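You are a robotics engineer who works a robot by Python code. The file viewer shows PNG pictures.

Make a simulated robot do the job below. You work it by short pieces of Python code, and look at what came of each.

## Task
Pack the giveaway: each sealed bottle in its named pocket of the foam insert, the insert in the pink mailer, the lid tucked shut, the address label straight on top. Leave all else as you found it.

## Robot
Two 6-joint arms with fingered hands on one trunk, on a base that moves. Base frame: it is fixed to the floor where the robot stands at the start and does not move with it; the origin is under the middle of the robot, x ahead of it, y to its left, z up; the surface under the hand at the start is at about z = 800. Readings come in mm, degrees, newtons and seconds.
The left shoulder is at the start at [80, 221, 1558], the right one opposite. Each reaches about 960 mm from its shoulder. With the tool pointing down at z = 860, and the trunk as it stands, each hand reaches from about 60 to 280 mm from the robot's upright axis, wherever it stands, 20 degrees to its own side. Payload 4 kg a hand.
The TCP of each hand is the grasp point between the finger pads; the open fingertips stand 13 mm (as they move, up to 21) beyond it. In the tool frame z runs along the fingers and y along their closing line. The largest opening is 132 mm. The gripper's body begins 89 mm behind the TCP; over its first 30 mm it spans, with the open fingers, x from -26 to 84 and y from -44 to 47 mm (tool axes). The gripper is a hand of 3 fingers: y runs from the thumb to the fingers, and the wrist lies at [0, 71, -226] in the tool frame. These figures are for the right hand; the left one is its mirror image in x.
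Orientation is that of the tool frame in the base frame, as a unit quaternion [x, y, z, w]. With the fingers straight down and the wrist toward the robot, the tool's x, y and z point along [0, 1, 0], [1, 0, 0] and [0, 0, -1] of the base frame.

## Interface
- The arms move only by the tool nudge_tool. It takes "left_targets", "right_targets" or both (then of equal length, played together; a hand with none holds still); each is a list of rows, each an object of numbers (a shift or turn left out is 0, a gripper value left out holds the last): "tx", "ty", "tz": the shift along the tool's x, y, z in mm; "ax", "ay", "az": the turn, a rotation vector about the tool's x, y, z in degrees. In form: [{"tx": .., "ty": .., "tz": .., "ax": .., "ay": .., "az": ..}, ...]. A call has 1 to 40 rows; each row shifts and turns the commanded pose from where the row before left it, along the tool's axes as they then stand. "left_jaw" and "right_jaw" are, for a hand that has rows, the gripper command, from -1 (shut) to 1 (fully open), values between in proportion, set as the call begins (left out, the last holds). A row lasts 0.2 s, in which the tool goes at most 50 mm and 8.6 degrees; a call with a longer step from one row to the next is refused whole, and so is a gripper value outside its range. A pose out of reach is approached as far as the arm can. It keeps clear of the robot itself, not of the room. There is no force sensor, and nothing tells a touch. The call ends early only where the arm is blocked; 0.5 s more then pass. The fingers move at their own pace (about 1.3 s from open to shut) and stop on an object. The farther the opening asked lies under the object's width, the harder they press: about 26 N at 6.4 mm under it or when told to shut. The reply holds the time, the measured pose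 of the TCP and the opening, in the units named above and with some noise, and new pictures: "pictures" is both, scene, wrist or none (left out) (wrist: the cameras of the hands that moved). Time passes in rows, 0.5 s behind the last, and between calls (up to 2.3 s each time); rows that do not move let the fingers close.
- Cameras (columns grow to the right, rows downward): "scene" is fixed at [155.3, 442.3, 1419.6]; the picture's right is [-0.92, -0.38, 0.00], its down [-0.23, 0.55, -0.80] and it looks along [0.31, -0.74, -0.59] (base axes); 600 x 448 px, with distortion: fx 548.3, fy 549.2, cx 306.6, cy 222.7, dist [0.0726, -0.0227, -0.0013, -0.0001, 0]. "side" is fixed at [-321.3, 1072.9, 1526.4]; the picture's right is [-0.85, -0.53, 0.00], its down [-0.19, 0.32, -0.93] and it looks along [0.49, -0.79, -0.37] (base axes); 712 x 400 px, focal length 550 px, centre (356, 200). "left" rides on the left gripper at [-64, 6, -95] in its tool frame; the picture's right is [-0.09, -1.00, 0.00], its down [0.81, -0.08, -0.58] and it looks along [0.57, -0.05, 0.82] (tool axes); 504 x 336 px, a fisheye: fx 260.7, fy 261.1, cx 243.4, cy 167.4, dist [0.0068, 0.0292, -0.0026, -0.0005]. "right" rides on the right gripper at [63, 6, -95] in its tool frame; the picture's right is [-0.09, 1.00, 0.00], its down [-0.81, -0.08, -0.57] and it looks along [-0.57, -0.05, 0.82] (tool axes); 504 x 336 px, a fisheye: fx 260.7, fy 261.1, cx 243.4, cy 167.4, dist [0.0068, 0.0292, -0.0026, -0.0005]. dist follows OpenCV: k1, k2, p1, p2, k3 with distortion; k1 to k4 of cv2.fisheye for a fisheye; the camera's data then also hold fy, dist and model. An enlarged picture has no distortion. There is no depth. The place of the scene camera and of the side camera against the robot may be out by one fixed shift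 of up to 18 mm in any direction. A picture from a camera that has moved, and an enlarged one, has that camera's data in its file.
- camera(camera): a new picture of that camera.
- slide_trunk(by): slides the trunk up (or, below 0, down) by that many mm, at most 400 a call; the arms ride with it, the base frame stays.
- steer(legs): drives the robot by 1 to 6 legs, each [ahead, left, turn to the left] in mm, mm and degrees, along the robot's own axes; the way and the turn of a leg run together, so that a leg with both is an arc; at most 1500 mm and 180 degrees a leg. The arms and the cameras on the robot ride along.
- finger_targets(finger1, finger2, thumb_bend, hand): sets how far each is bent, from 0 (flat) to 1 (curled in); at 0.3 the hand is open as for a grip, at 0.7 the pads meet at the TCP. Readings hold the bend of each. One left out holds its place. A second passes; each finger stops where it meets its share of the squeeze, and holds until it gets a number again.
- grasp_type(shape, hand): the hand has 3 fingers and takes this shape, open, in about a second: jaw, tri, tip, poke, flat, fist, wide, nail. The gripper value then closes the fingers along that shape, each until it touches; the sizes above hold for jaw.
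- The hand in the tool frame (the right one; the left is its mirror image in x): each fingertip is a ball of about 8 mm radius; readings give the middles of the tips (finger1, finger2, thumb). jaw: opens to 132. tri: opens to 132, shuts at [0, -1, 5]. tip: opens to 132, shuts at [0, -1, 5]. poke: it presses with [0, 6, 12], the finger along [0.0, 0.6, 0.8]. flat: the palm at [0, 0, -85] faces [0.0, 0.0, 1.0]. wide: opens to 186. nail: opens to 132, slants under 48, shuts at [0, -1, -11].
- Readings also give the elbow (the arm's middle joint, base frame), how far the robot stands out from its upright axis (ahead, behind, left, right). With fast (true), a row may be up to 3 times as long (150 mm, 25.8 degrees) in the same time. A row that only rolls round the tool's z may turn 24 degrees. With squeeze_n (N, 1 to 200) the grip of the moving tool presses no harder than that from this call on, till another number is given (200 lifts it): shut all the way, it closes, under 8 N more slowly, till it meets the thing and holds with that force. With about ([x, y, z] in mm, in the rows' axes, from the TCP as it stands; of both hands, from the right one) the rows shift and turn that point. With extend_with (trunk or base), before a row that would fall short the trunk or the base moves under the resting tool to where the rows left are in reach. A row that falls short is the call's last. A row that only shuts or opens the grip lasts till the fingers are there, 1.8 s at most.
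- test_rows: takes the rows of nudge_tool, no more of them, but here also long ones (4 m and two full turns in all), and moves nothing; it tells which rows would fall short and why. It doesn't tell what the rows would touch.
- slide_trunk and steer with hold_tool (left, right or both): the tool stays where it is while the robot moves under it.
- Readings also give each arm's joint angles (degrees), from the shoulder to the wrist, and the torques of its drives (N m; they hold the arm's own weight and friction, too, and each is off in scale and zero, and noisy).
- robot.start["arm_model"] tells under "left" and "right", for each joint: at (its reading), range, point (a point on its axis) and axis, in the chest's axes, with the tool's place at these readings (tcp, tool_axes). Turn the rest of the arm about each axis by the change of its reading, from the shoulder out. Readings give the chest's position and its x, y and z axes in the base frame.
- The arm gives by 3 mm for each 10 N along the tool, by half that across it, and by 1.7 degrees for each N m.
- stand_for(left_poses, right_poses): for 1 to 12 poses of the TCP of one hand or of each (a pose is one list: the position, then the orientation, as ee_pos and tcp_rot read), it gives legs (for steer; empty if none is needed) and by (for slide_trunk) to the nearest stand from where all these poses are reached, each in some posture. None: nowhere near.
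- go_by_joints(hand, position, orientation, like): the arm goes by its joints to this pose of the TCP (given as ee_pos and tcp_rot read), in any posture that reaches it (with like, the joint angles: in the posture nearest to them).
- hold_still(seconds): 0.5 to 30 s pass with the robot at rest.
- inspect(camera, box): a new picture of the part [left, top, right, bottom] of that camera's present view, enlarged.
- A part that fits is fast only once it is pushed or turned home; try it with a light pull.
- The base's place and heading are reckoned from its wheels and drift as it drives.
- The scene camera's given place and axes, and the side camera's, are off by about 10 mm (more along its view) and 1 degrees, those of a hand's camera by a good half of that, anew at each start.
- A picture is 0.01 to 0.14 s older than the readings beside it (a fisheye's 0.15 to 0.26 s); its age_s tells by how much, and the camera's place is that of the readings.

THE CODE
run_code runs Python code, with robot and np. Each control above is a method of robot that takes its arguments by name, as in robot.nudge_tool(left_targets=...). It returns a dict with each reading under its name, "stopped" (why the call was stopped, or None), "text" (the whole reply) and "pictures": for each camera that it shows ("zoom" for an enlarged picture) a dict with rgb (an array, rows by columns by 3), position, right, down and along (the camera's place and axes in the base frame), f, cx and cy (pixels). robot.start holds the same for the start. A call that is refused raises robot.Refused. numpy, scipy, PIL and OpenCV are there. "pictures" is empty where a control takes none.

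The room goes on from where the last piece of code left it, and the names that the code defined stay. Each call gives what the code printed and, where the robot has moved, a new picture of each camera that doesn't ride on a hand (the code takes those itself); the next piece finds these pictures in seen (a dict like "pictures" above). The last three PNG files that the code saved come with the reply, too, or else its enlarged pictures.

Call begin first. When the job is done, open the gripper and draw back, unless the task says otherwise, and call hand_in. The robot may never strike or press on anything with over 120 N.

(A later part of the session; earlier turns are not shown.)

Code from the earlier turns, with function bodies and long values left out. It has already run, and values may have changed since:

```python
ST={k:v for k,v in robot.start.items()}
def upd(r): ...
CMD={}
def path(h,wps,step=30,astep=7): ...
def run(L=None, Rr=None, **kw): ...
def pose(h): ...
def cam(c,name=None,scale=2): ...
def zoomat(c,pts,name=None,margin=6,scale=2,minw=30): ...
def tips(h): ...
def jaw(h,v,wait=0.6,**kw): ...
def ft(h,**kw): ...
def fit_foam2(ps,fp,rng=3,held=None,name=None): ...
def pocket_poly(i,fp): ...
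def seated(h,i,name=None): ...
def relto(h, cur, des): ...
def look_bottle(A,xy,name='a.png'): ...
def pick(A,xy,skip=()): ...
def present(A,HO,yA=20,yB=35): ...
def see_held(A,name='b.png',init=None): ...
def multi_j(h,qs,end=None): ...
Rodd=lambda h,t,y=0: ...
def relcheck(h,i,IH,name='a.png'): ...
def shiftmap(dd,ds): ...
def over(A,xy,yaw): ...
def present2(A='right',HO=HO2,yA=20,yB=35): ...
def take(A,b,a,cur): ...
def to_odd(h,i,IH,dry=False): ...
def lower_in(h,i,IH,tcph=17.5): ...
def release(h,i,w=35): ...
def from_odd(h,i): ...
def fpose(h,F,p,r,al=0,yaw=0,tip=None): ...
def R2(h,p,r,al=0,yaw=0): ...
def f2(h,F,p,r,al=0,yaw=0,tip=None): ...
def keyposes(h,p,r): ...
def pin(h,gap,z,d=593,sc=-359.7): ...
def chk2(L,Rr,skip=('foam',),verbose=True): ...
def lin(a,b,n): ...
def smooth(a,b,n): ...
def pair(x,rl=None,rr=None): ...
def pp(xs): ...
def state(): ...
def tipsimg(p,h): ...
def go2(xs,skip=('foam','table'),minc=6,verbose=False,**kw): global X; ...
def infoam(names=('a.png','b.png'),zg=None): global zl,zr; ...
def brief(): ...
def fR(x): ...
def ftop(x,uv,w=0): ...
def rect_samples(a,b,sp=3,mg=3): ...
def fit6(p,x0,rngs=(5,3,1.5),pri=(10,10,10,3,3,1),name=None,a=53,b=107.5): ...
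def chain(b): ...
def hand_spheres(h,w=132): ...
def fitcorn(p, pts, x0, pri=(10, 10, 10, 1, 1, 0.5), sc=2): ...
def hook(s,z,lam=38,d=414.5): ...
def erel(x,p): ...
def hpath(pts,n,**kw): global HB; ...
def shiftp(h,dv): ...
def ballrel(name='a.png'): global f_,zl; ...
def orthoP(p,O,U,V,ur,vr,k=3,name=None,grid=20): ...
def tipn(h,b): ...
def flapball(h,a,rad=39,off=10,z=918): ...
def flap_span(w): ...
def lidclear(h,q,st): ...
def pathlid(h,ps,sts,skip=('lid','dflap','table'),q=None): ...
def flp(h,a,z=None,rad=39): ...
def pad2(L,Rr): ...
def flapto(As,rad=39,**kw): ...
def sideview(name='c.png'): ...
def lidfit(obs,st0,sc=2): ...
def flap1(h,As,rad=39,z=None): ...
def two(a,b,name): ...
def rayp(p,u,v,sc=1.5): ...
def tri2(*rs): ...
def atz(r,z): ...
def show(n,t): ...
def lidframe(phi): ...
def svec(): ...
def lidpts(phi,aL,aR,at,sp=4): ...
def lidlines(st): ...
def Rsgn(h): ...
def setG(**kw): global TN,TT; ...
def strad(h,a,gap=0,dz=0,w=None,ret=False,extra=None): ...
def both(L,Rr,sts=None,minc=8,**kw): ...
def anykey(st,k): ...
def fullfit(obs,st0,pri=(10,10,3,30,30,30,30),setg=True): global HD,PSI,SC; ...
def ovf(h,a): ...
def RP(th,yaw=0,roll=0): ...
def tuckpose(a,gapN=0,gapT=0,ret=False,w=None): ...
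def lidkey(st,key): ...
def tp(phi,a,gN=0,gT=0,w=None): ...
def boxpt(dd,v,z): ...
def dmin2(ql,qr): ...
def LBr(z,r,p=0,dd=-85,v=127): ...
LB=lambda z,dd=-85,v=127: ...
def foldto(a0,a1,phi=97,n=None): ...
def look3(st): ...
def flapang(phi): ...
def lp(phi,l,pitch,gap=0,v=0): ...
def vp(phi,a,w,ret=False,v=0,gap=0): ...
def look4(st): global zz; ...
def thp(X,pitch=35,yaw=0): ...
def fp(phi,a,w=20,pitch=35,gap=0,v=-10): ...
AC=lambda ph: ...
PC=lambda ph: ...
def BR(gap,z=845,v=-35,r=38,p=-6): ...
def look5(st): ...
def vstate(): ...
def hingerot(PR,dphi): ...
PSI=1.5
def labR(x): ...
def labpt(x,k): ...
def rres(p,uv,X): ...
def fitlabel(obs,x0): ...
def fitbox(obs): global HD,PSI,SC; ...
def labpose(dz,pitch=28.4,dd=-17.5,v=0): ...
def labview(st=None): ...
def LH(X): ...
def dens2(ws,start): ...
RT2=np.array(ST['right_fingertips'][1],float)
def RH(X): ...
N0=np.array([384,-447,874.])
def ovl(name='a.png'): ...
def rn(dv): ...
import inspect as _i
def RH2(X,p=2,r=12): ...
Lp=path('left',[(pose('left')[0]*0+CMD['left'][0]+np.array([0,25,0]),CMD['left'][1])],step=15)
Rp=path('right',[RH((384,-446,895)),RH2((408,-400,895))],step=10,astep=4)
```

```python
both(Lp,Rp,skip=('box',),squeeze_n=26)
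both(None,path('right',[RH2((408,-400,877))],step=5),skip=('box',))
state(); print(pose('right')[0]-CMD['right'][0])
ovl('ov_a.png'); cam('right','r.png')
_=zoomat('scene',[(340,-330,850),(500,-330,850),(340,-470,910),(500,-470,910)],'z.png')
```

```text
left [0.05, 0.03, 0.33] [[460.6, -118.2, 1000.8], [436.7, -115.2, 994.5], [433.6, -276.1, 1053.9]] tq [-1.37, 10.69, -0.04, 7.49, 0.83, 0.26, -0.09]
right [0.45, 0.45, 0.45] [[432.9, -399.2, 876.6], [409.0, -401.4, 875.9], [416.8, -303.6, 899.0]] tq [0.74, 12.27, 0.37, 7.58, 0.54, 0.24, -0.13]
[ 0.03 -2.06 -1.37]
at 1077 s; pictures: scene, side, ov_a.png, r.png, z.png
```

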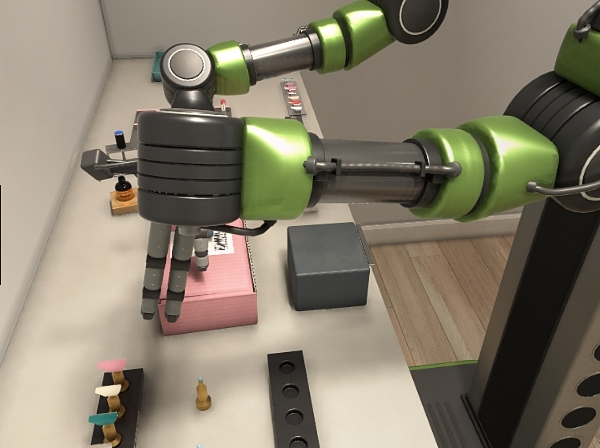

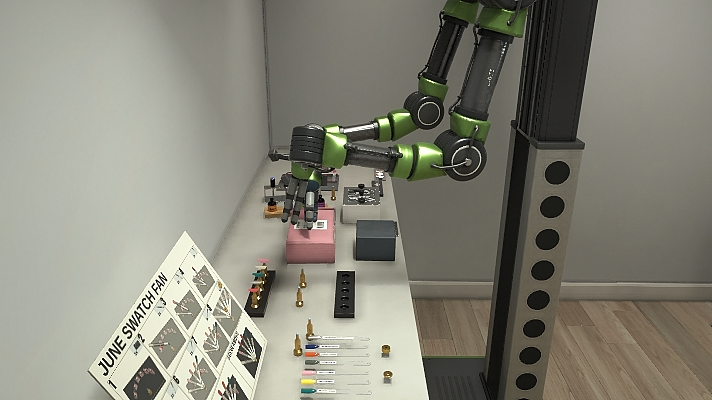

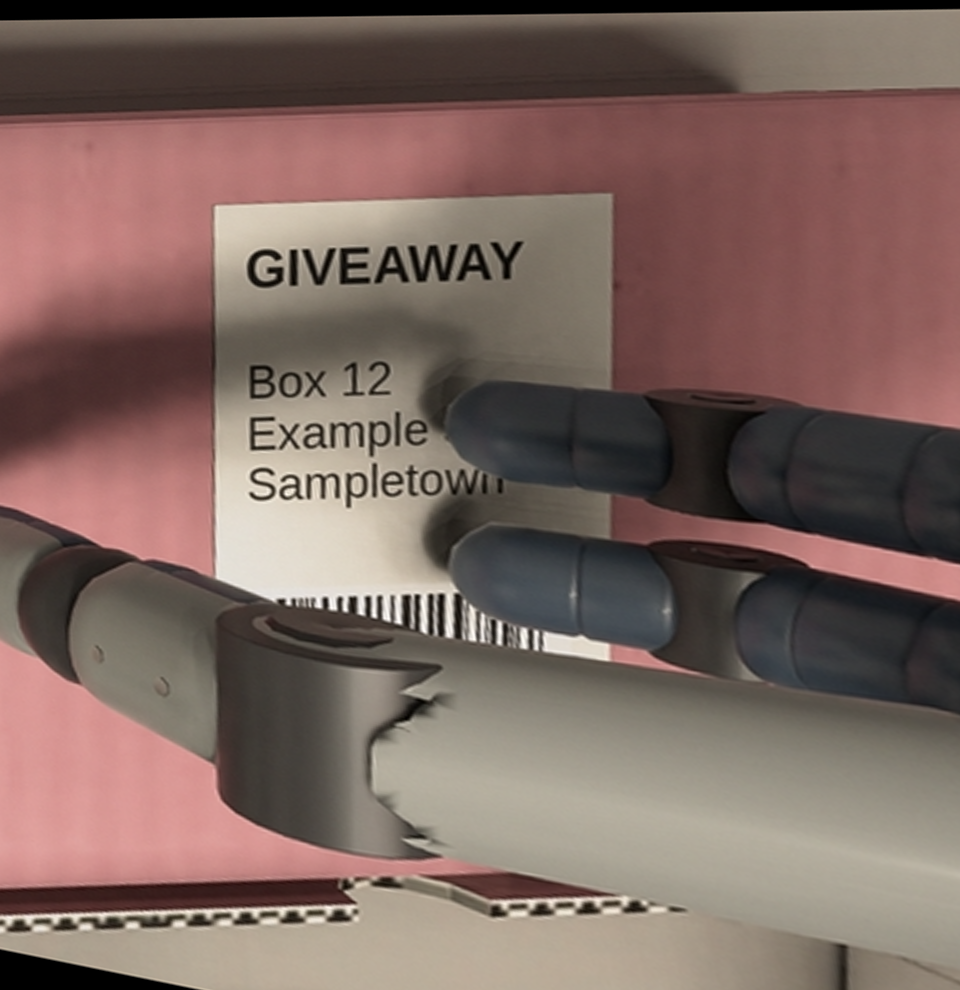

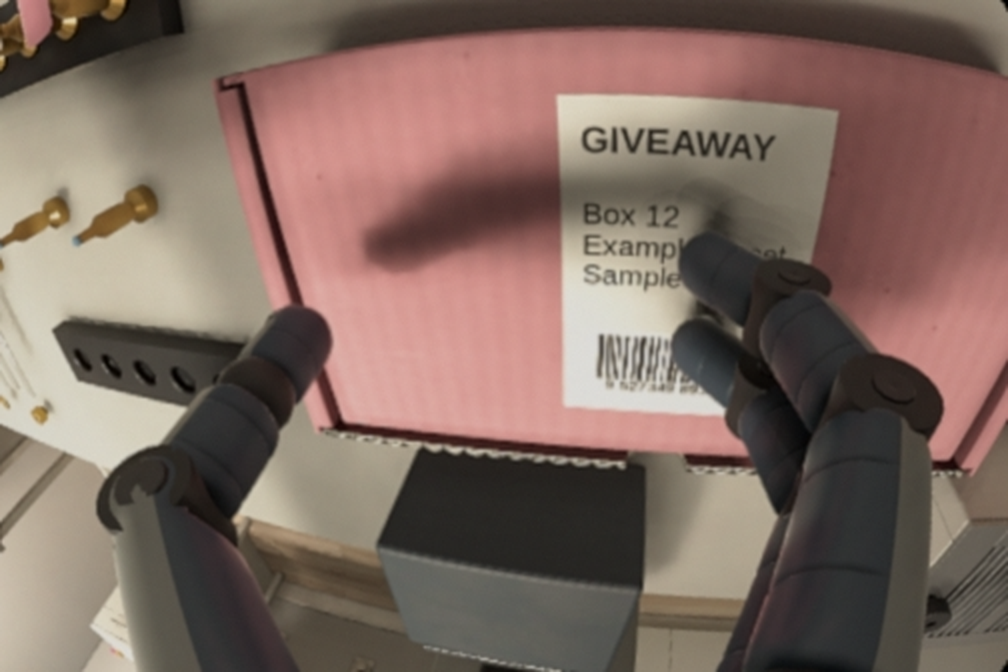

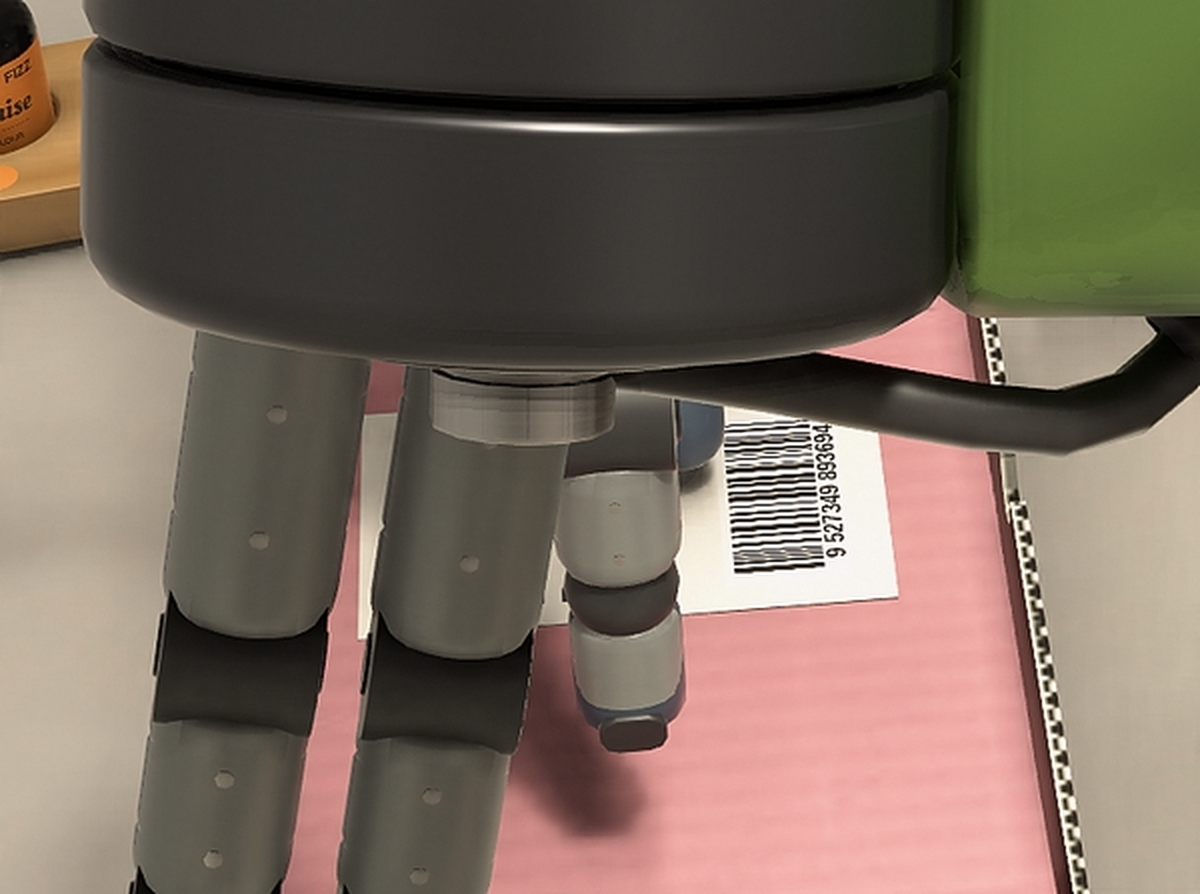

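```python
def pz(X,hold=0.5):
    run(None,path('right',[RH2(X)],step=1.5)); upd(robot.hold_still(seconds=hold))
    print(X,(pose('right')[0]-CMD['right'][0]).round(1),tips('right')[:2].round(1).tolist(),ST['right_bend'],ST['right_joint torques'])
for z in (875,873.5,872,870.5,869):
    pz((408,-400,z))
    if ST['right_joint torques'][3]<5: break
ovl('ov_a.png'); cam('right','r.png')
```

```text
(408, -400, 875) [-1.1 -2.  -0.7] [[431.8, -399.1, 875.3], [407.9, -401.3, 874.6]] [0.45, 0.45, 0.45] [1.06, 12.69, 0.44, 7.74, 0.55, 0.24, -0.09]
(408, -400, 873.5) [-1.4 -2.  -1.1] [[431.4, -399.1, 873.4], [407.6, -401.3, 872.7]] [0.45, 0.45, 0.45] [0.59, 12.82, 0.13, 7.66, 0.54, 0.26, -0.17]
(408, -400, 872) [-1.  -2.5 -1.2] [[431.9, -399.7, 871.8], [408.1, -401.9, 871.1]] [0.45, 0.45, 0.45] [0.97, 12.18, 0.09, 7.93, 0.48, 0.23, -0.17]
(408, -400, 870.5) [-0.5 -1.6 -1. ] [[432.2, -400.2, 871.1], [408.5, -401.0, 869.9]] [0.45, 0.45, 0.45] [0.29, 11.81, 0.48, 7.1, 0.53, 0.13, -0.12]
(408, -400, 869) [-0.5 -1.4  0.2] [[431.8, -400.1, 870.7], [408.5, -400.8, 869.8]] [0.45, 0.45, 0.45] [0.36, 11.57, 0.44, 5.81, 0.47, 0.35, -0.28]
at 1083 s; pictures: scene, side, ov_a.png, r.png
```

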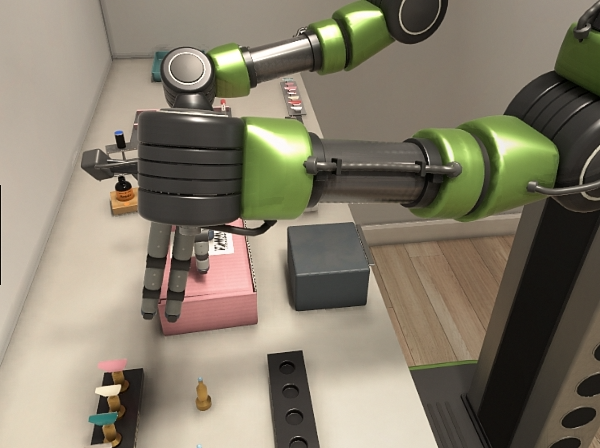

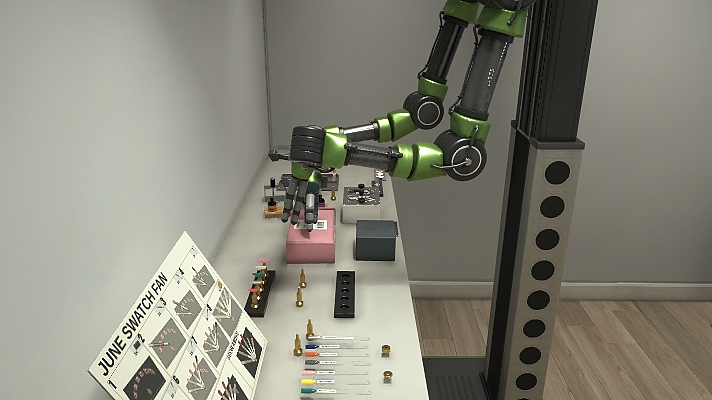

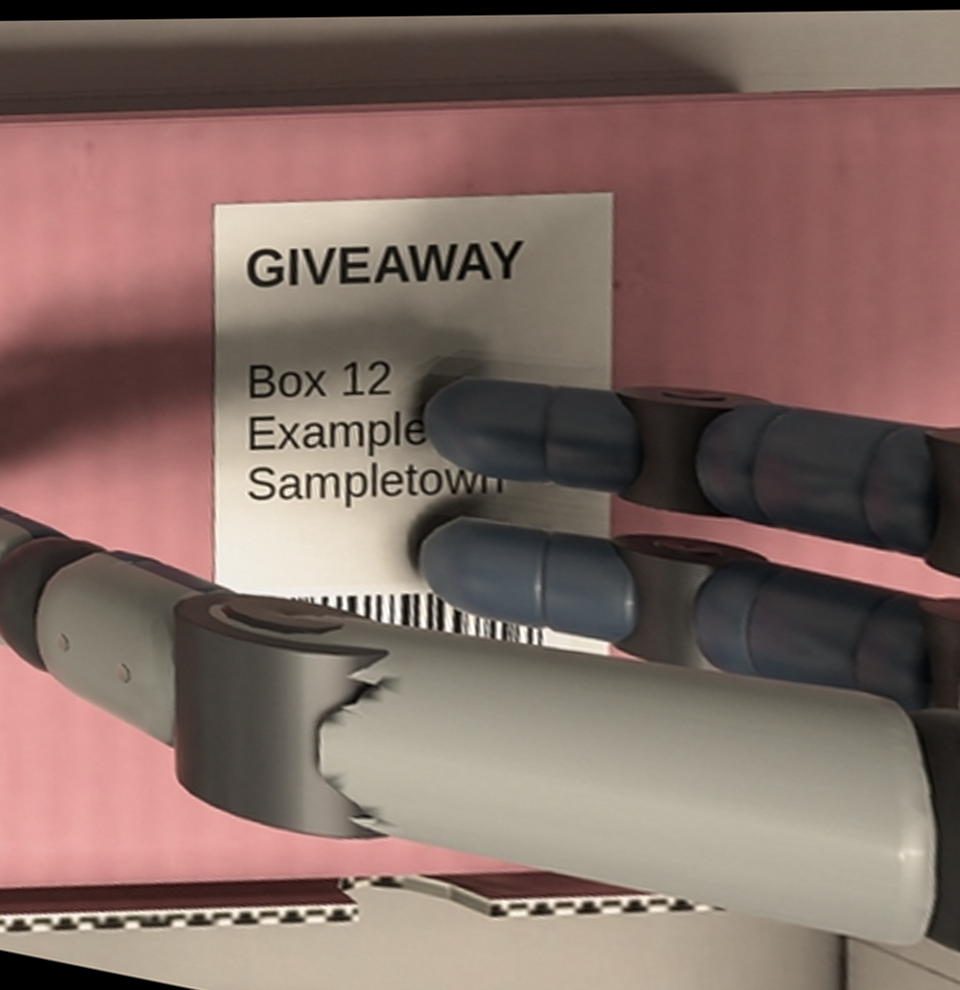

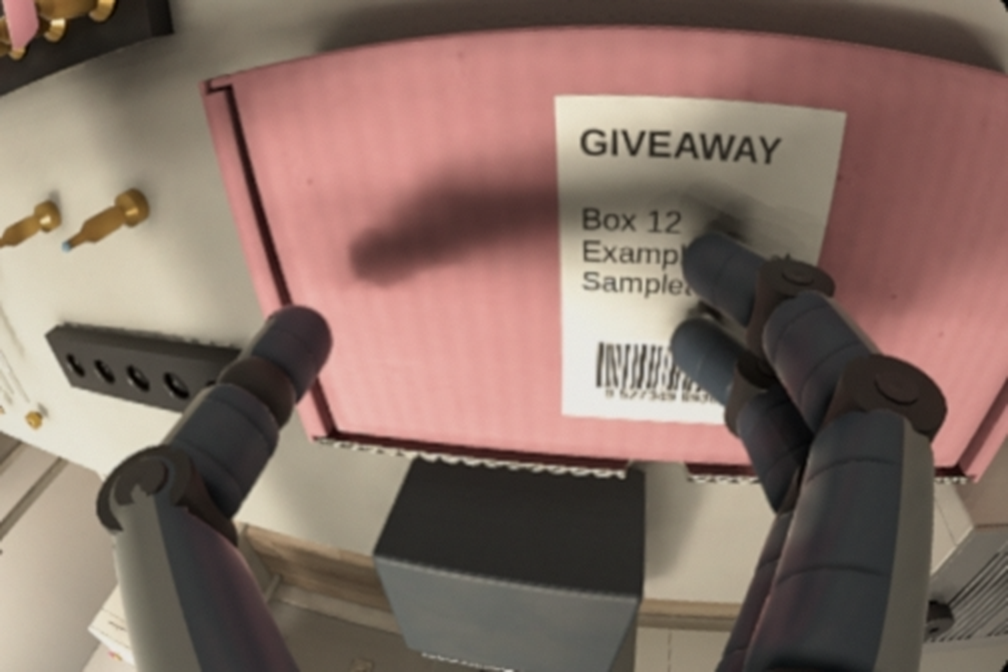

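```python
pz((408,-400,868))
pz((408,-400,867),hold=2.0)
ovl('ov_b.png')
pz((408,-400,878))
ovl('ov_a.png'); cam('right','r.png')
```

```text
(408, -400, 868) [-0.4 -1.1  1. ] [[432.8, -400.1, 870.9], [408.6, -400.6, 869.8]] [0.45, 0.45, 0.45] [0.86, 11.22, 0.11, 5.08, 0.31, 0.28, -0.3]
(408, -400, 867) [-0.8 -1.8  3.3] [[431.4, -401.3, 871.9], [408.1, -401.3, 870.5]] [0.45, 0.45, 0.45] [1.66, 10.03, 0.52, 4.69, -0.22, 0.51, -0.4]
(408, -400, 878) [-2.  -1.7 -2.5] [[430.9, -399.2, 877.5], [406.7, -400.2, 875.2]] [0.45, 0.45, 0.45] [0.5, 13.19, 0.42, 7.51, 0.55, 0.24, -0.16]
at 1089 s; pictures: scene, side, ov_b.png, ov_a.png, r.png
```

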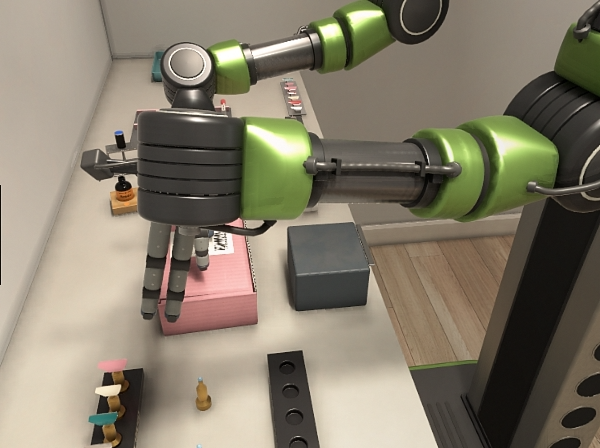

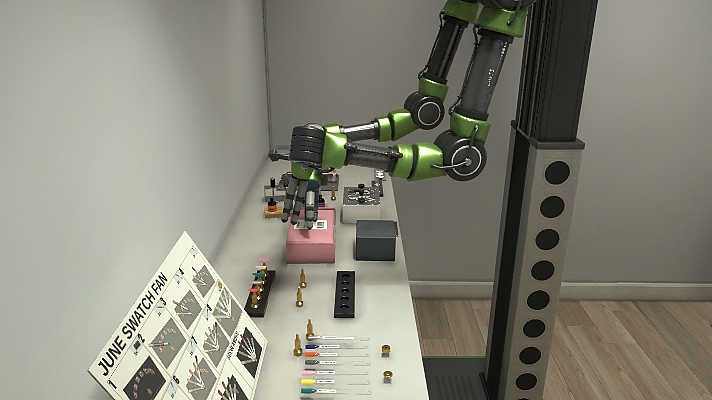

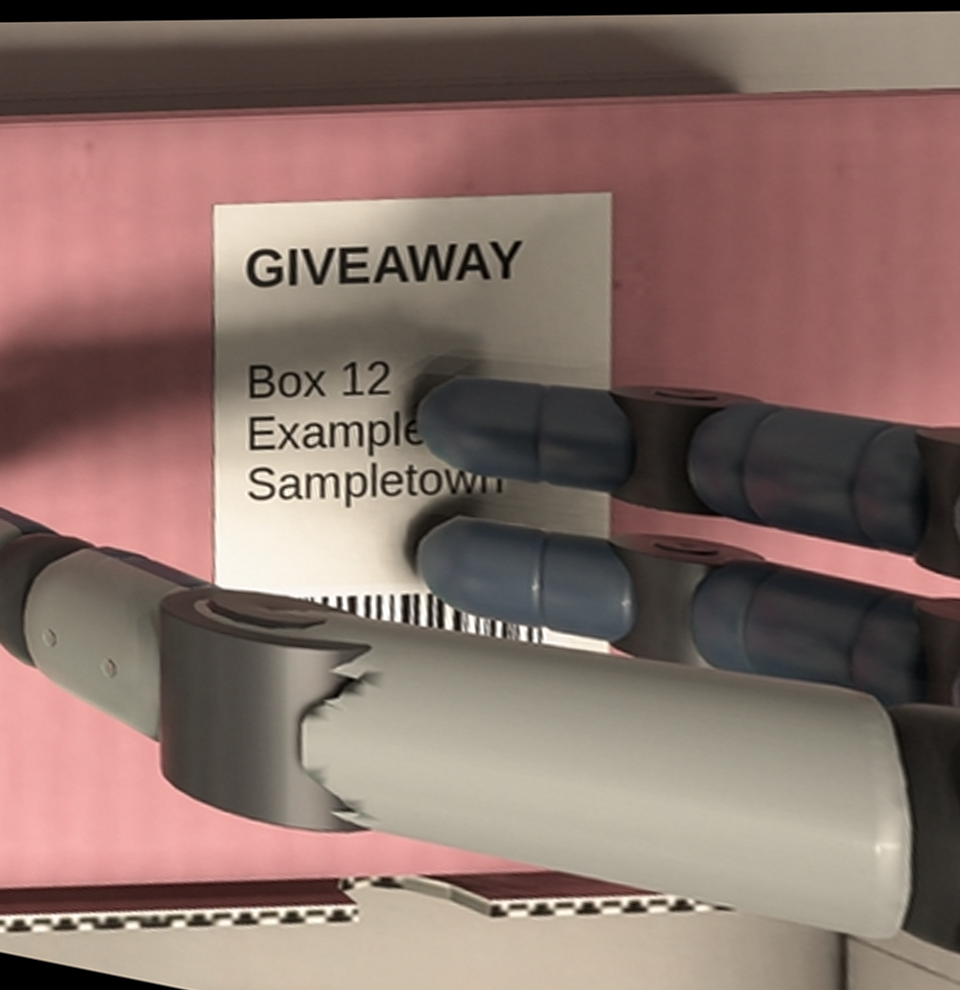

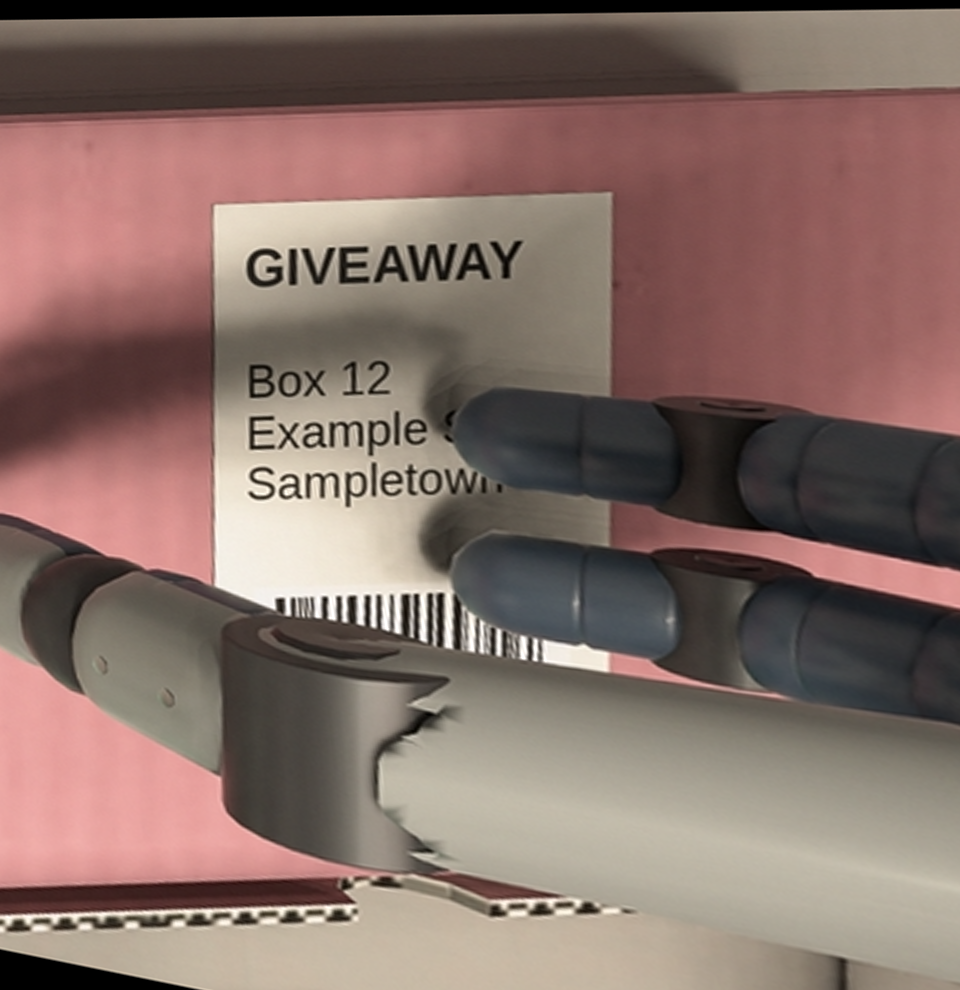

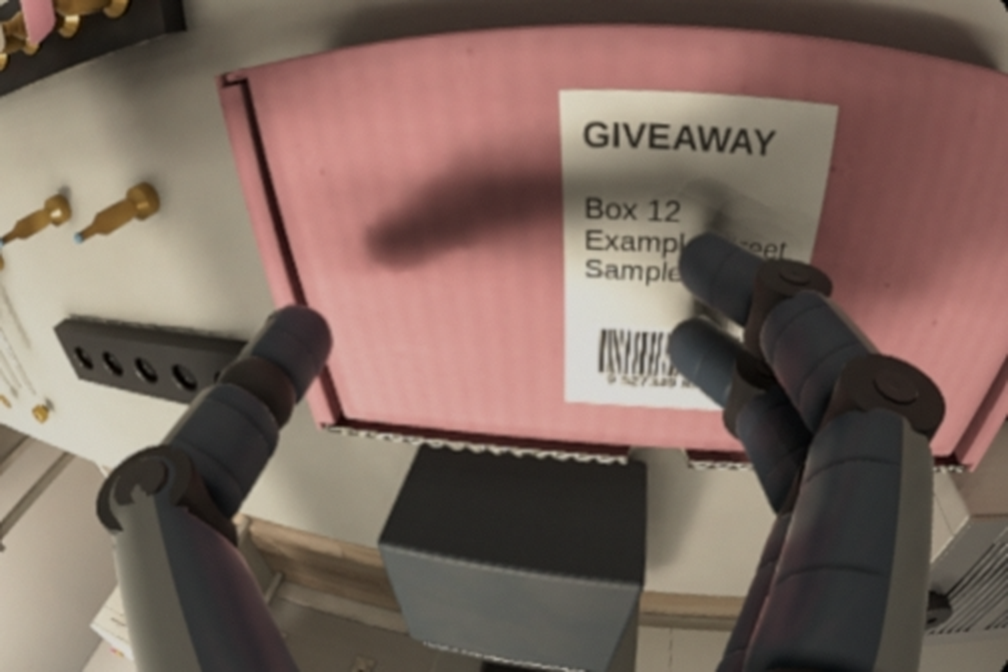

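```python
def dab(d,s,depth=3.3):
    zc=871+(d-408)*0.027
    both(None,path('right',[RH2((d,s,880))],step=8),skip=('box',))
    run(None,path('right',[RH2((d,s,zc+2.5))],step=2.5))
    pz((d,s,round(zc-1,1)))
    pz((d,s,round(zc-depth,1)),hold=1.2)
    run(None,path('right',[RH2((d,s,zc+3))],step=1.6)+path('right',[RH2((d,s,880))],step=20)[-1:])
dab(434,-380); dab(434,-418)
ovl('ov_b.png')
dab(382,-420); dab(382,-381)
upd(robot.hold_still(seconds=0.5))
ovl('ov_a.png'); cam('right','r.png')
```

```text
(434, -380, 870.7) [-1.2  0.2  0.8] [[456.9, -378.6, 872.2], [432.7, -378.5, 870.8]] [0.45, 0.45, 0.45] [1.79, 11.74, 0.36, 5.58, -0.21, 0.62, -0.43]
(434, -380, 868.4) [-0.9 -0.4  3. ] [[457.6, -378.7, 872.4], [432.9, -379.2, 870.9]] [0.45, 0.45, 0.45] [0.77, 10.94, 0.39, 3.75, -0.53, 0.68, -0.51]
(434, -418, 870.7) [ 0.2 -1.1  1.2] [[459.0, -417.0, 873.4], [434.9, -417.7, 872.3]] [0.45, 0.45, 0.45] [1.21, 12.43, 0.59, 5.79, 0.06, 0.5, -0.36]
(434, -418, 868.4) [-0.7 -1.   2.7] [[458.2, -416.8, 872.6], [433.5, -418.0, 871.1]] [0.45, 0.45, 0.45] [1.28, 11.29, 0.07, 4.55, -0.36, 0.78, -0.47]
(382, -420, 869.3) [-0.7 -1.4  0.7] [[405.4, -419.5, 871.7], [382.2, -421.6, 869.8]] [0.45, 0.45, 0.45] [0.76, 10.46, 0.42, 7.18, 0.42, 0.41, -0.28]
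(382, -420, 867.0) [-0.2 -1.1  2.7] [[405.5, -419.6, 870.6], [381.8, -419.7, 870.4]] [0.45, 0.45, 0.45] [0.01, 8.88, -0.07, 4.83, 0.03, 0.35, -0.23]
(382, -381, 869.3) [-0.9 -1.5  0.3] [[405.9, -380.3, 871.5], [382.2, -381.5, 869.9]] [0.45, 0.45, 0.45] [0.02, 10.85, 0.14, 5.88, 0.4, 0.27, -0.09]
(382, -381, 867.0) [-0.7 -1.2  2.4] [[406.1, -380.1, 871.4], [382.4, -381.3, 869.8]] [0.45, 0.45, 0.45] [0.43, 9.57, 0.14, 5.36, 0.35, 0.44, -0.27]
at 1122 s; pictures: scene, side, ov_b.png, ov_a.png, r.png
```

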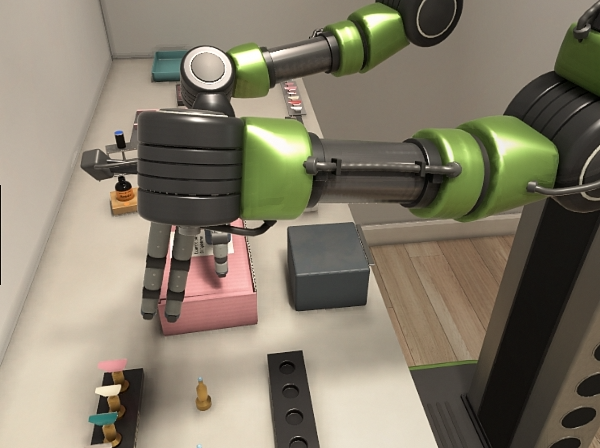

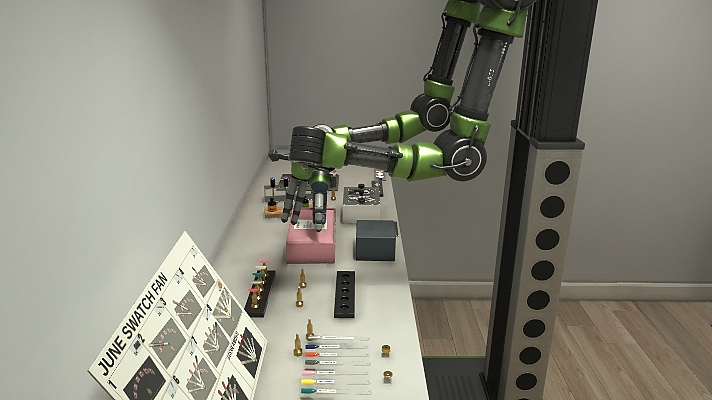

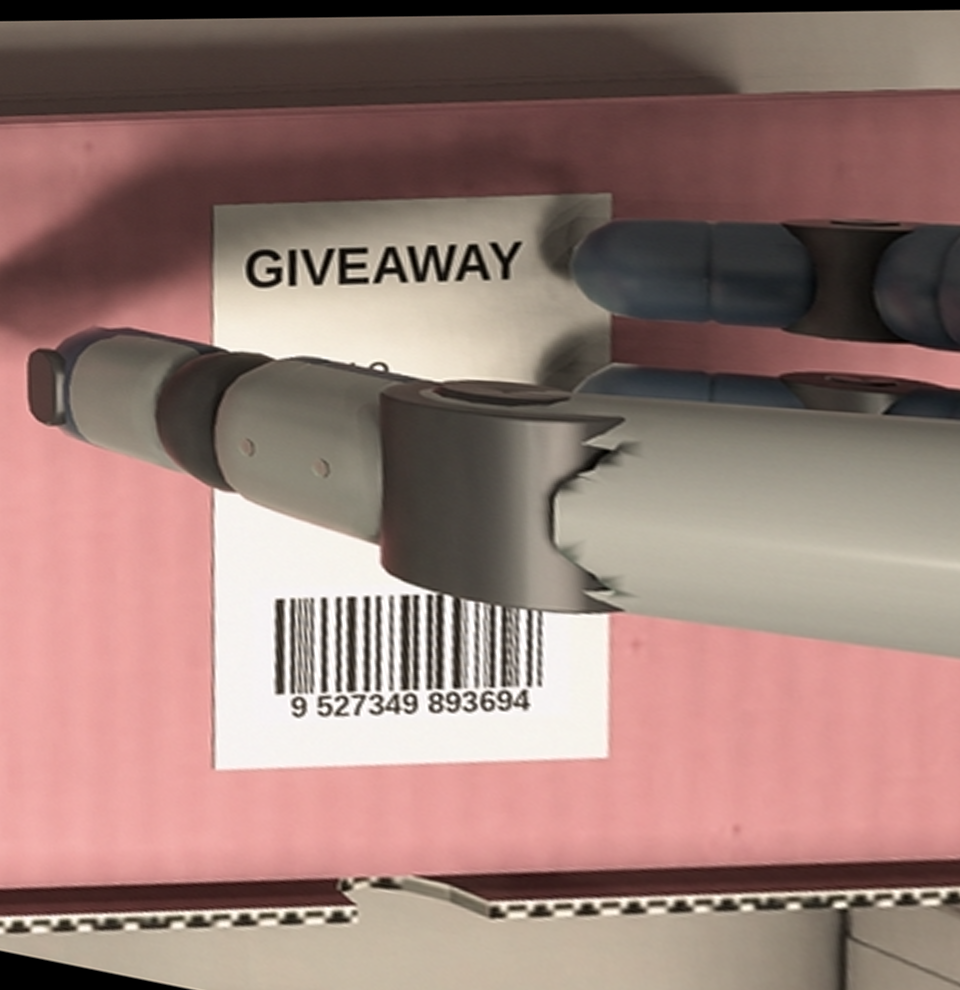

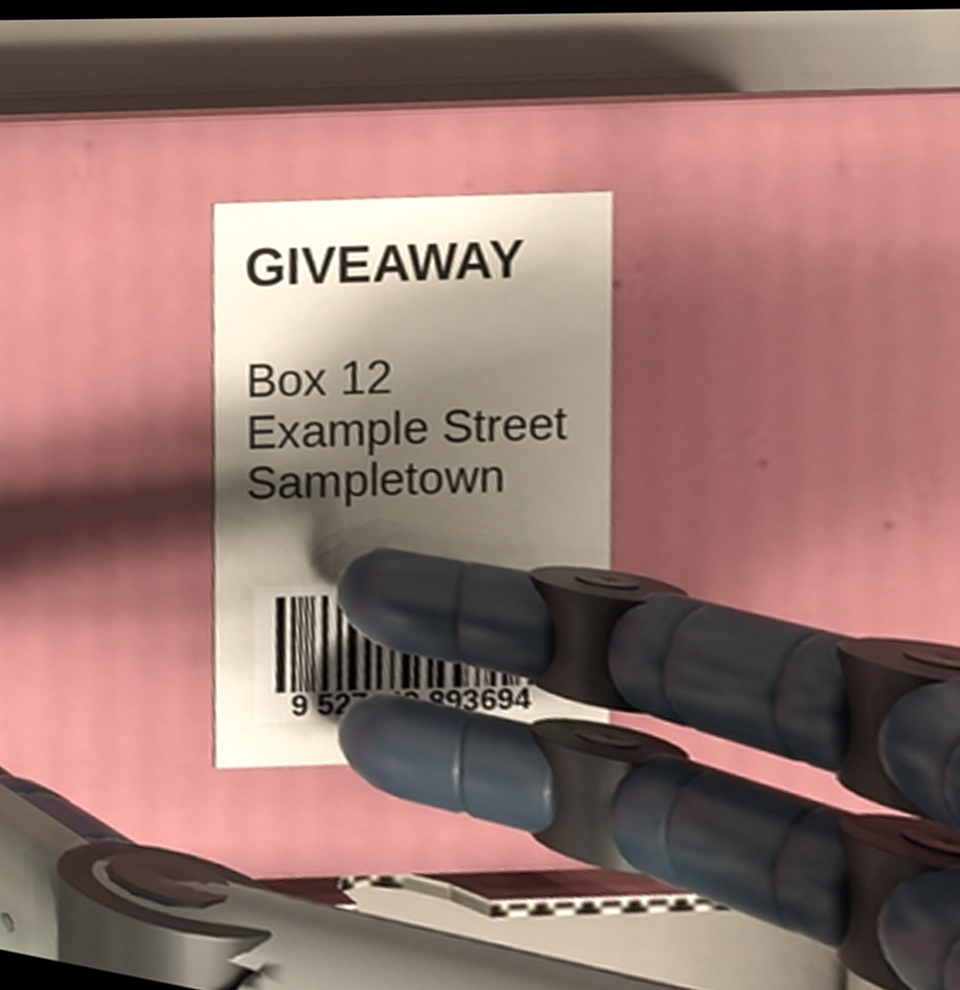

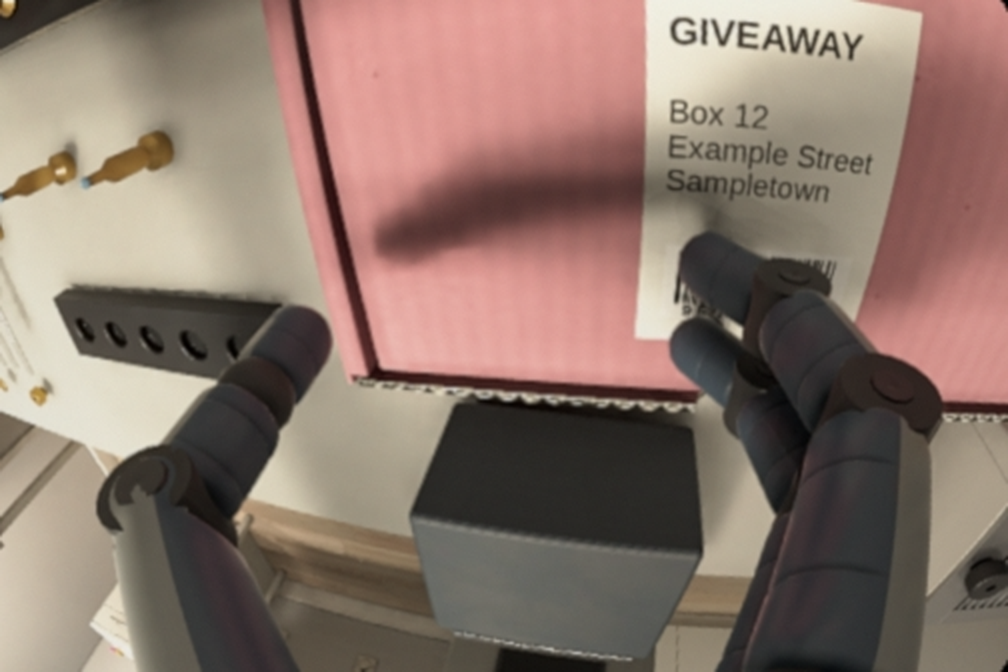

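```python
def RH3(X): return RH2(X,2,30)
def pn(X,hold=0.5):
    run(None,path('right',[RH3(X)],step=1.2)); upd(robot.hold_still(seconds=hold))
    print(X,(pose('right')[0]-CMD['right'][0]).round(1),tips('right')[:2].round(1).tolist(),ST['right_bend'],ST['right_joint torques'])
both(None,path('right',[RH2((382,-381,890)),RH3((408,-444,890)),RH3((408,-444,877))],step=10,astep=4),skip=('box',))
for z in (873,871.5,870.5): pn((408,-444,z))
z0=ovl('ov_a.png'); cam('right','r.png')
```

```text
(408, -444, 873) [ 1.1 -1.   1.1] [[433.5, -442.0, 876.1], [410.0, -444.1, 874.7]] [0.45, 0.45, 0.45] [0.75, 12.23, 0.32, 7.25, 0.7, 0.02, -0.13]
(408, -444, 871.5) [ 0.9 -0.3 -0.4] [[433.4, -441.4, 873.1], [409.8, -443.4, 871.7]] [0.45, 0.45, 0.45] [0.94, 12.14, 0.55, 7.41, 0.72, 0.0, -0.19]
(408, -444, 870.5) [-0.1 -1.9 -0.2] [[432.4, -443.0, 872.3], [408.8, -445.1, 870.9]] [0.45, 0.45, 0.45] [0.85, 12.53, 0.21, 7.42, 0.75, -0.05, -0.09]
at 1129 s; pictures: scene, side, ov_a.png, r.png
```

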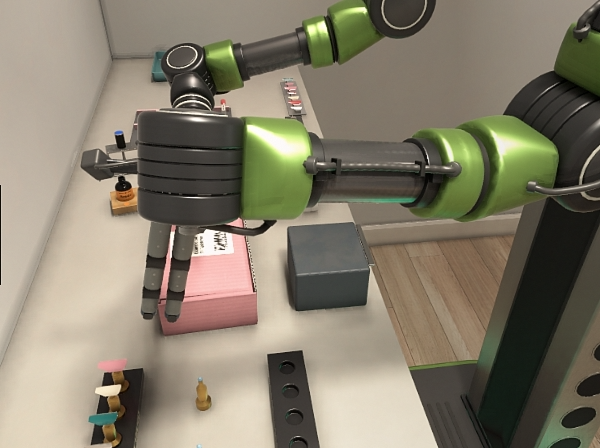

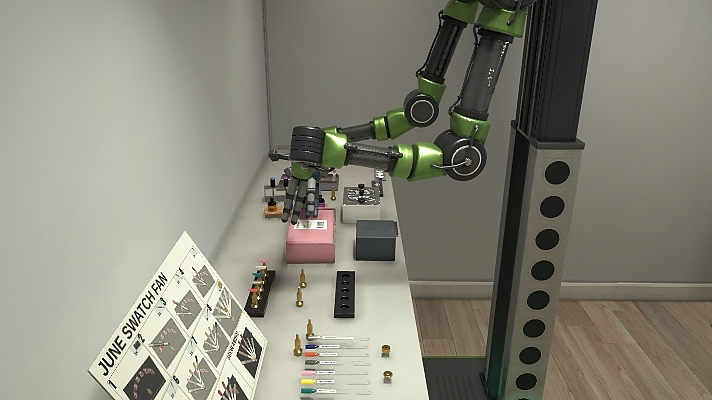

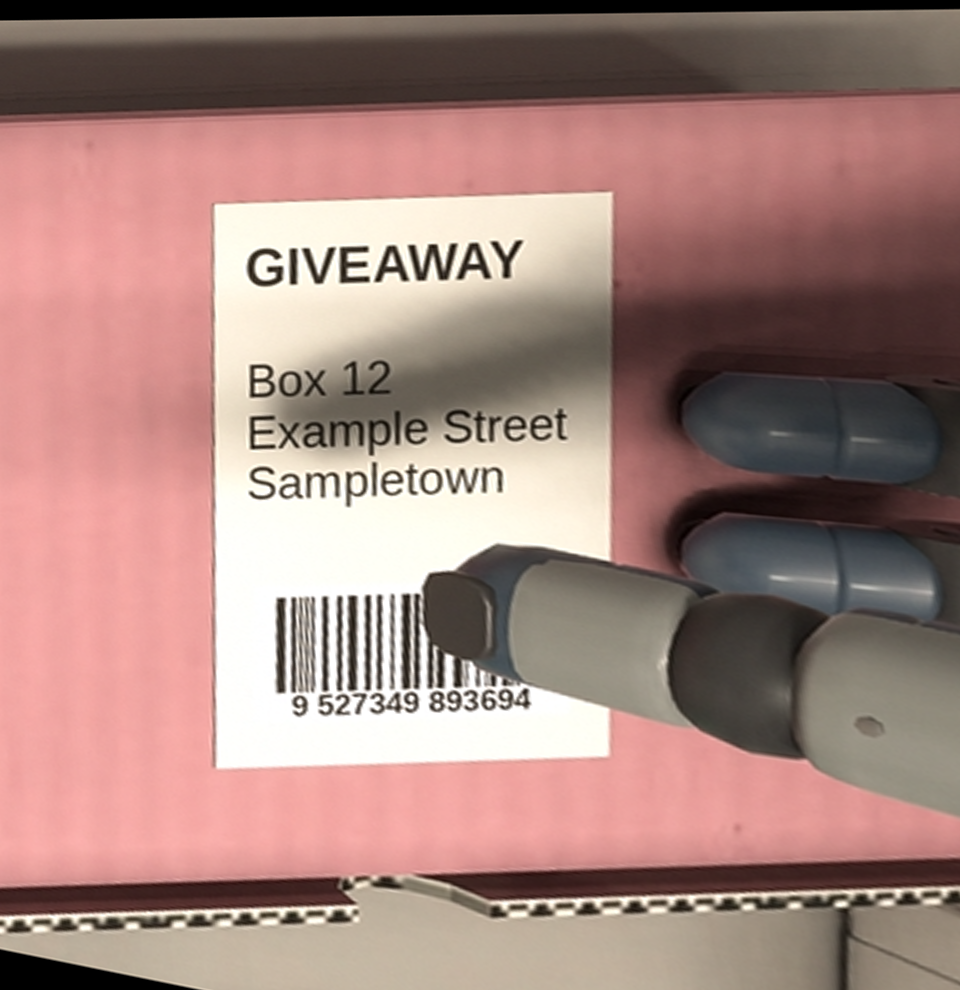

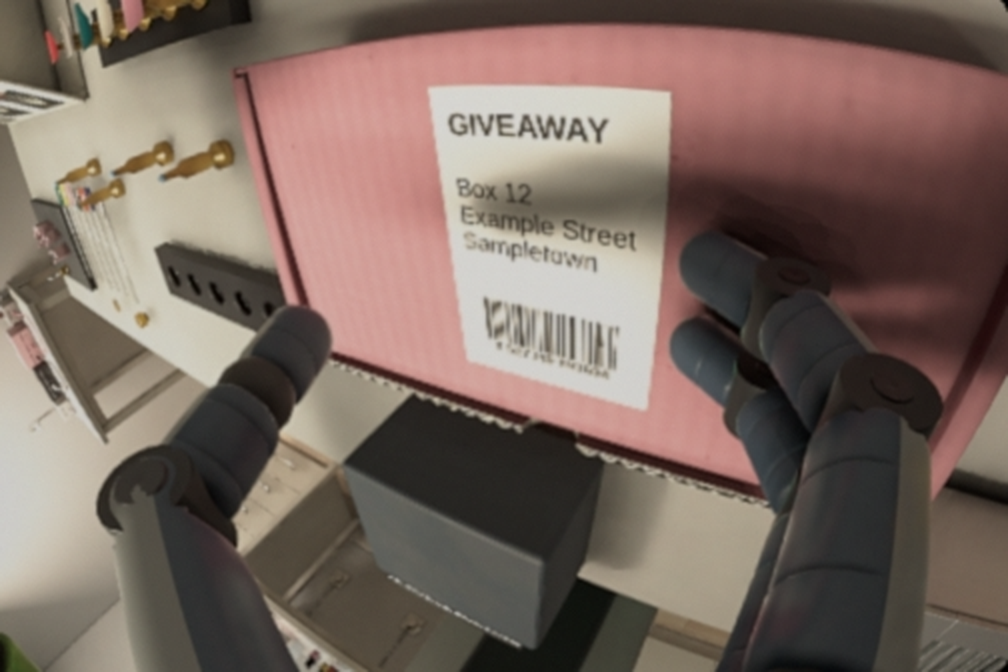

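```python
pn((408,-437,871)); pn((408,-437,869.7))
if ST['right_joint torques'][3]>7.0: pn((408,-437,869))
zz=float((CMD['right'][0]+CMD['right'][1]@RT2)[2])
ovl('ov_b.png')
pn((408,-433,zz)); ovl('ov_c.png')
pn((408,-429.5,zz)); ovl('ov_a.png')
```

```text
(408, -437, 871) [ 0.3  0.8 -0.9] [[432.7, -433.2, 872.1], [409.2, -435.3, 870.7]] [0.45, 0.45, 0.45] [0.95, 12.25, 0.09, 7.2, 0.77, -0.07, -0.13]
(408, -437, 869.7) [ 1.4 -0.5  0.4] [[433.8, -434.6, 872.1], [410.3, -436.7, 870.7]] [0.45, 0.45, 0.45] [0.75, 12.52, 0.42, 7.35, 0.71, 0.03, -0.13]
(408, -437, 869) [ 0.  -0.2  1.2] [[431.7, -436.4, 872.3], [408.9, -437.5, 870.9]] [0.45, 0.45, 0.45] [0.68, 12.65, 0.41, 6.93, 0.8, -0.02, -0.2]
(408, -433, 869.0) [-0.  -1.1  0.3] [[432.7, -431.7, 871.4], [408.2, -434.5, 868.7]] [0.45, 0.44, 0.45] [0.36, 11.27, 0.23, 6.54, 0.26, 0.2, -0.12]
(408, -429.5, 869.0) [-0.  -2.5  1.3] [[432.5, -429.6, 871.8], [408.1, -431.8, 871.1]] [0.45, 0.45, 0.45] [-0.21, 10.58, 0.25, 6.06, 0.42, 0.2, -0.15]
at 1137 s; pictures: scene, side, ov_b.png, ov_c.png, ov_a.png
```

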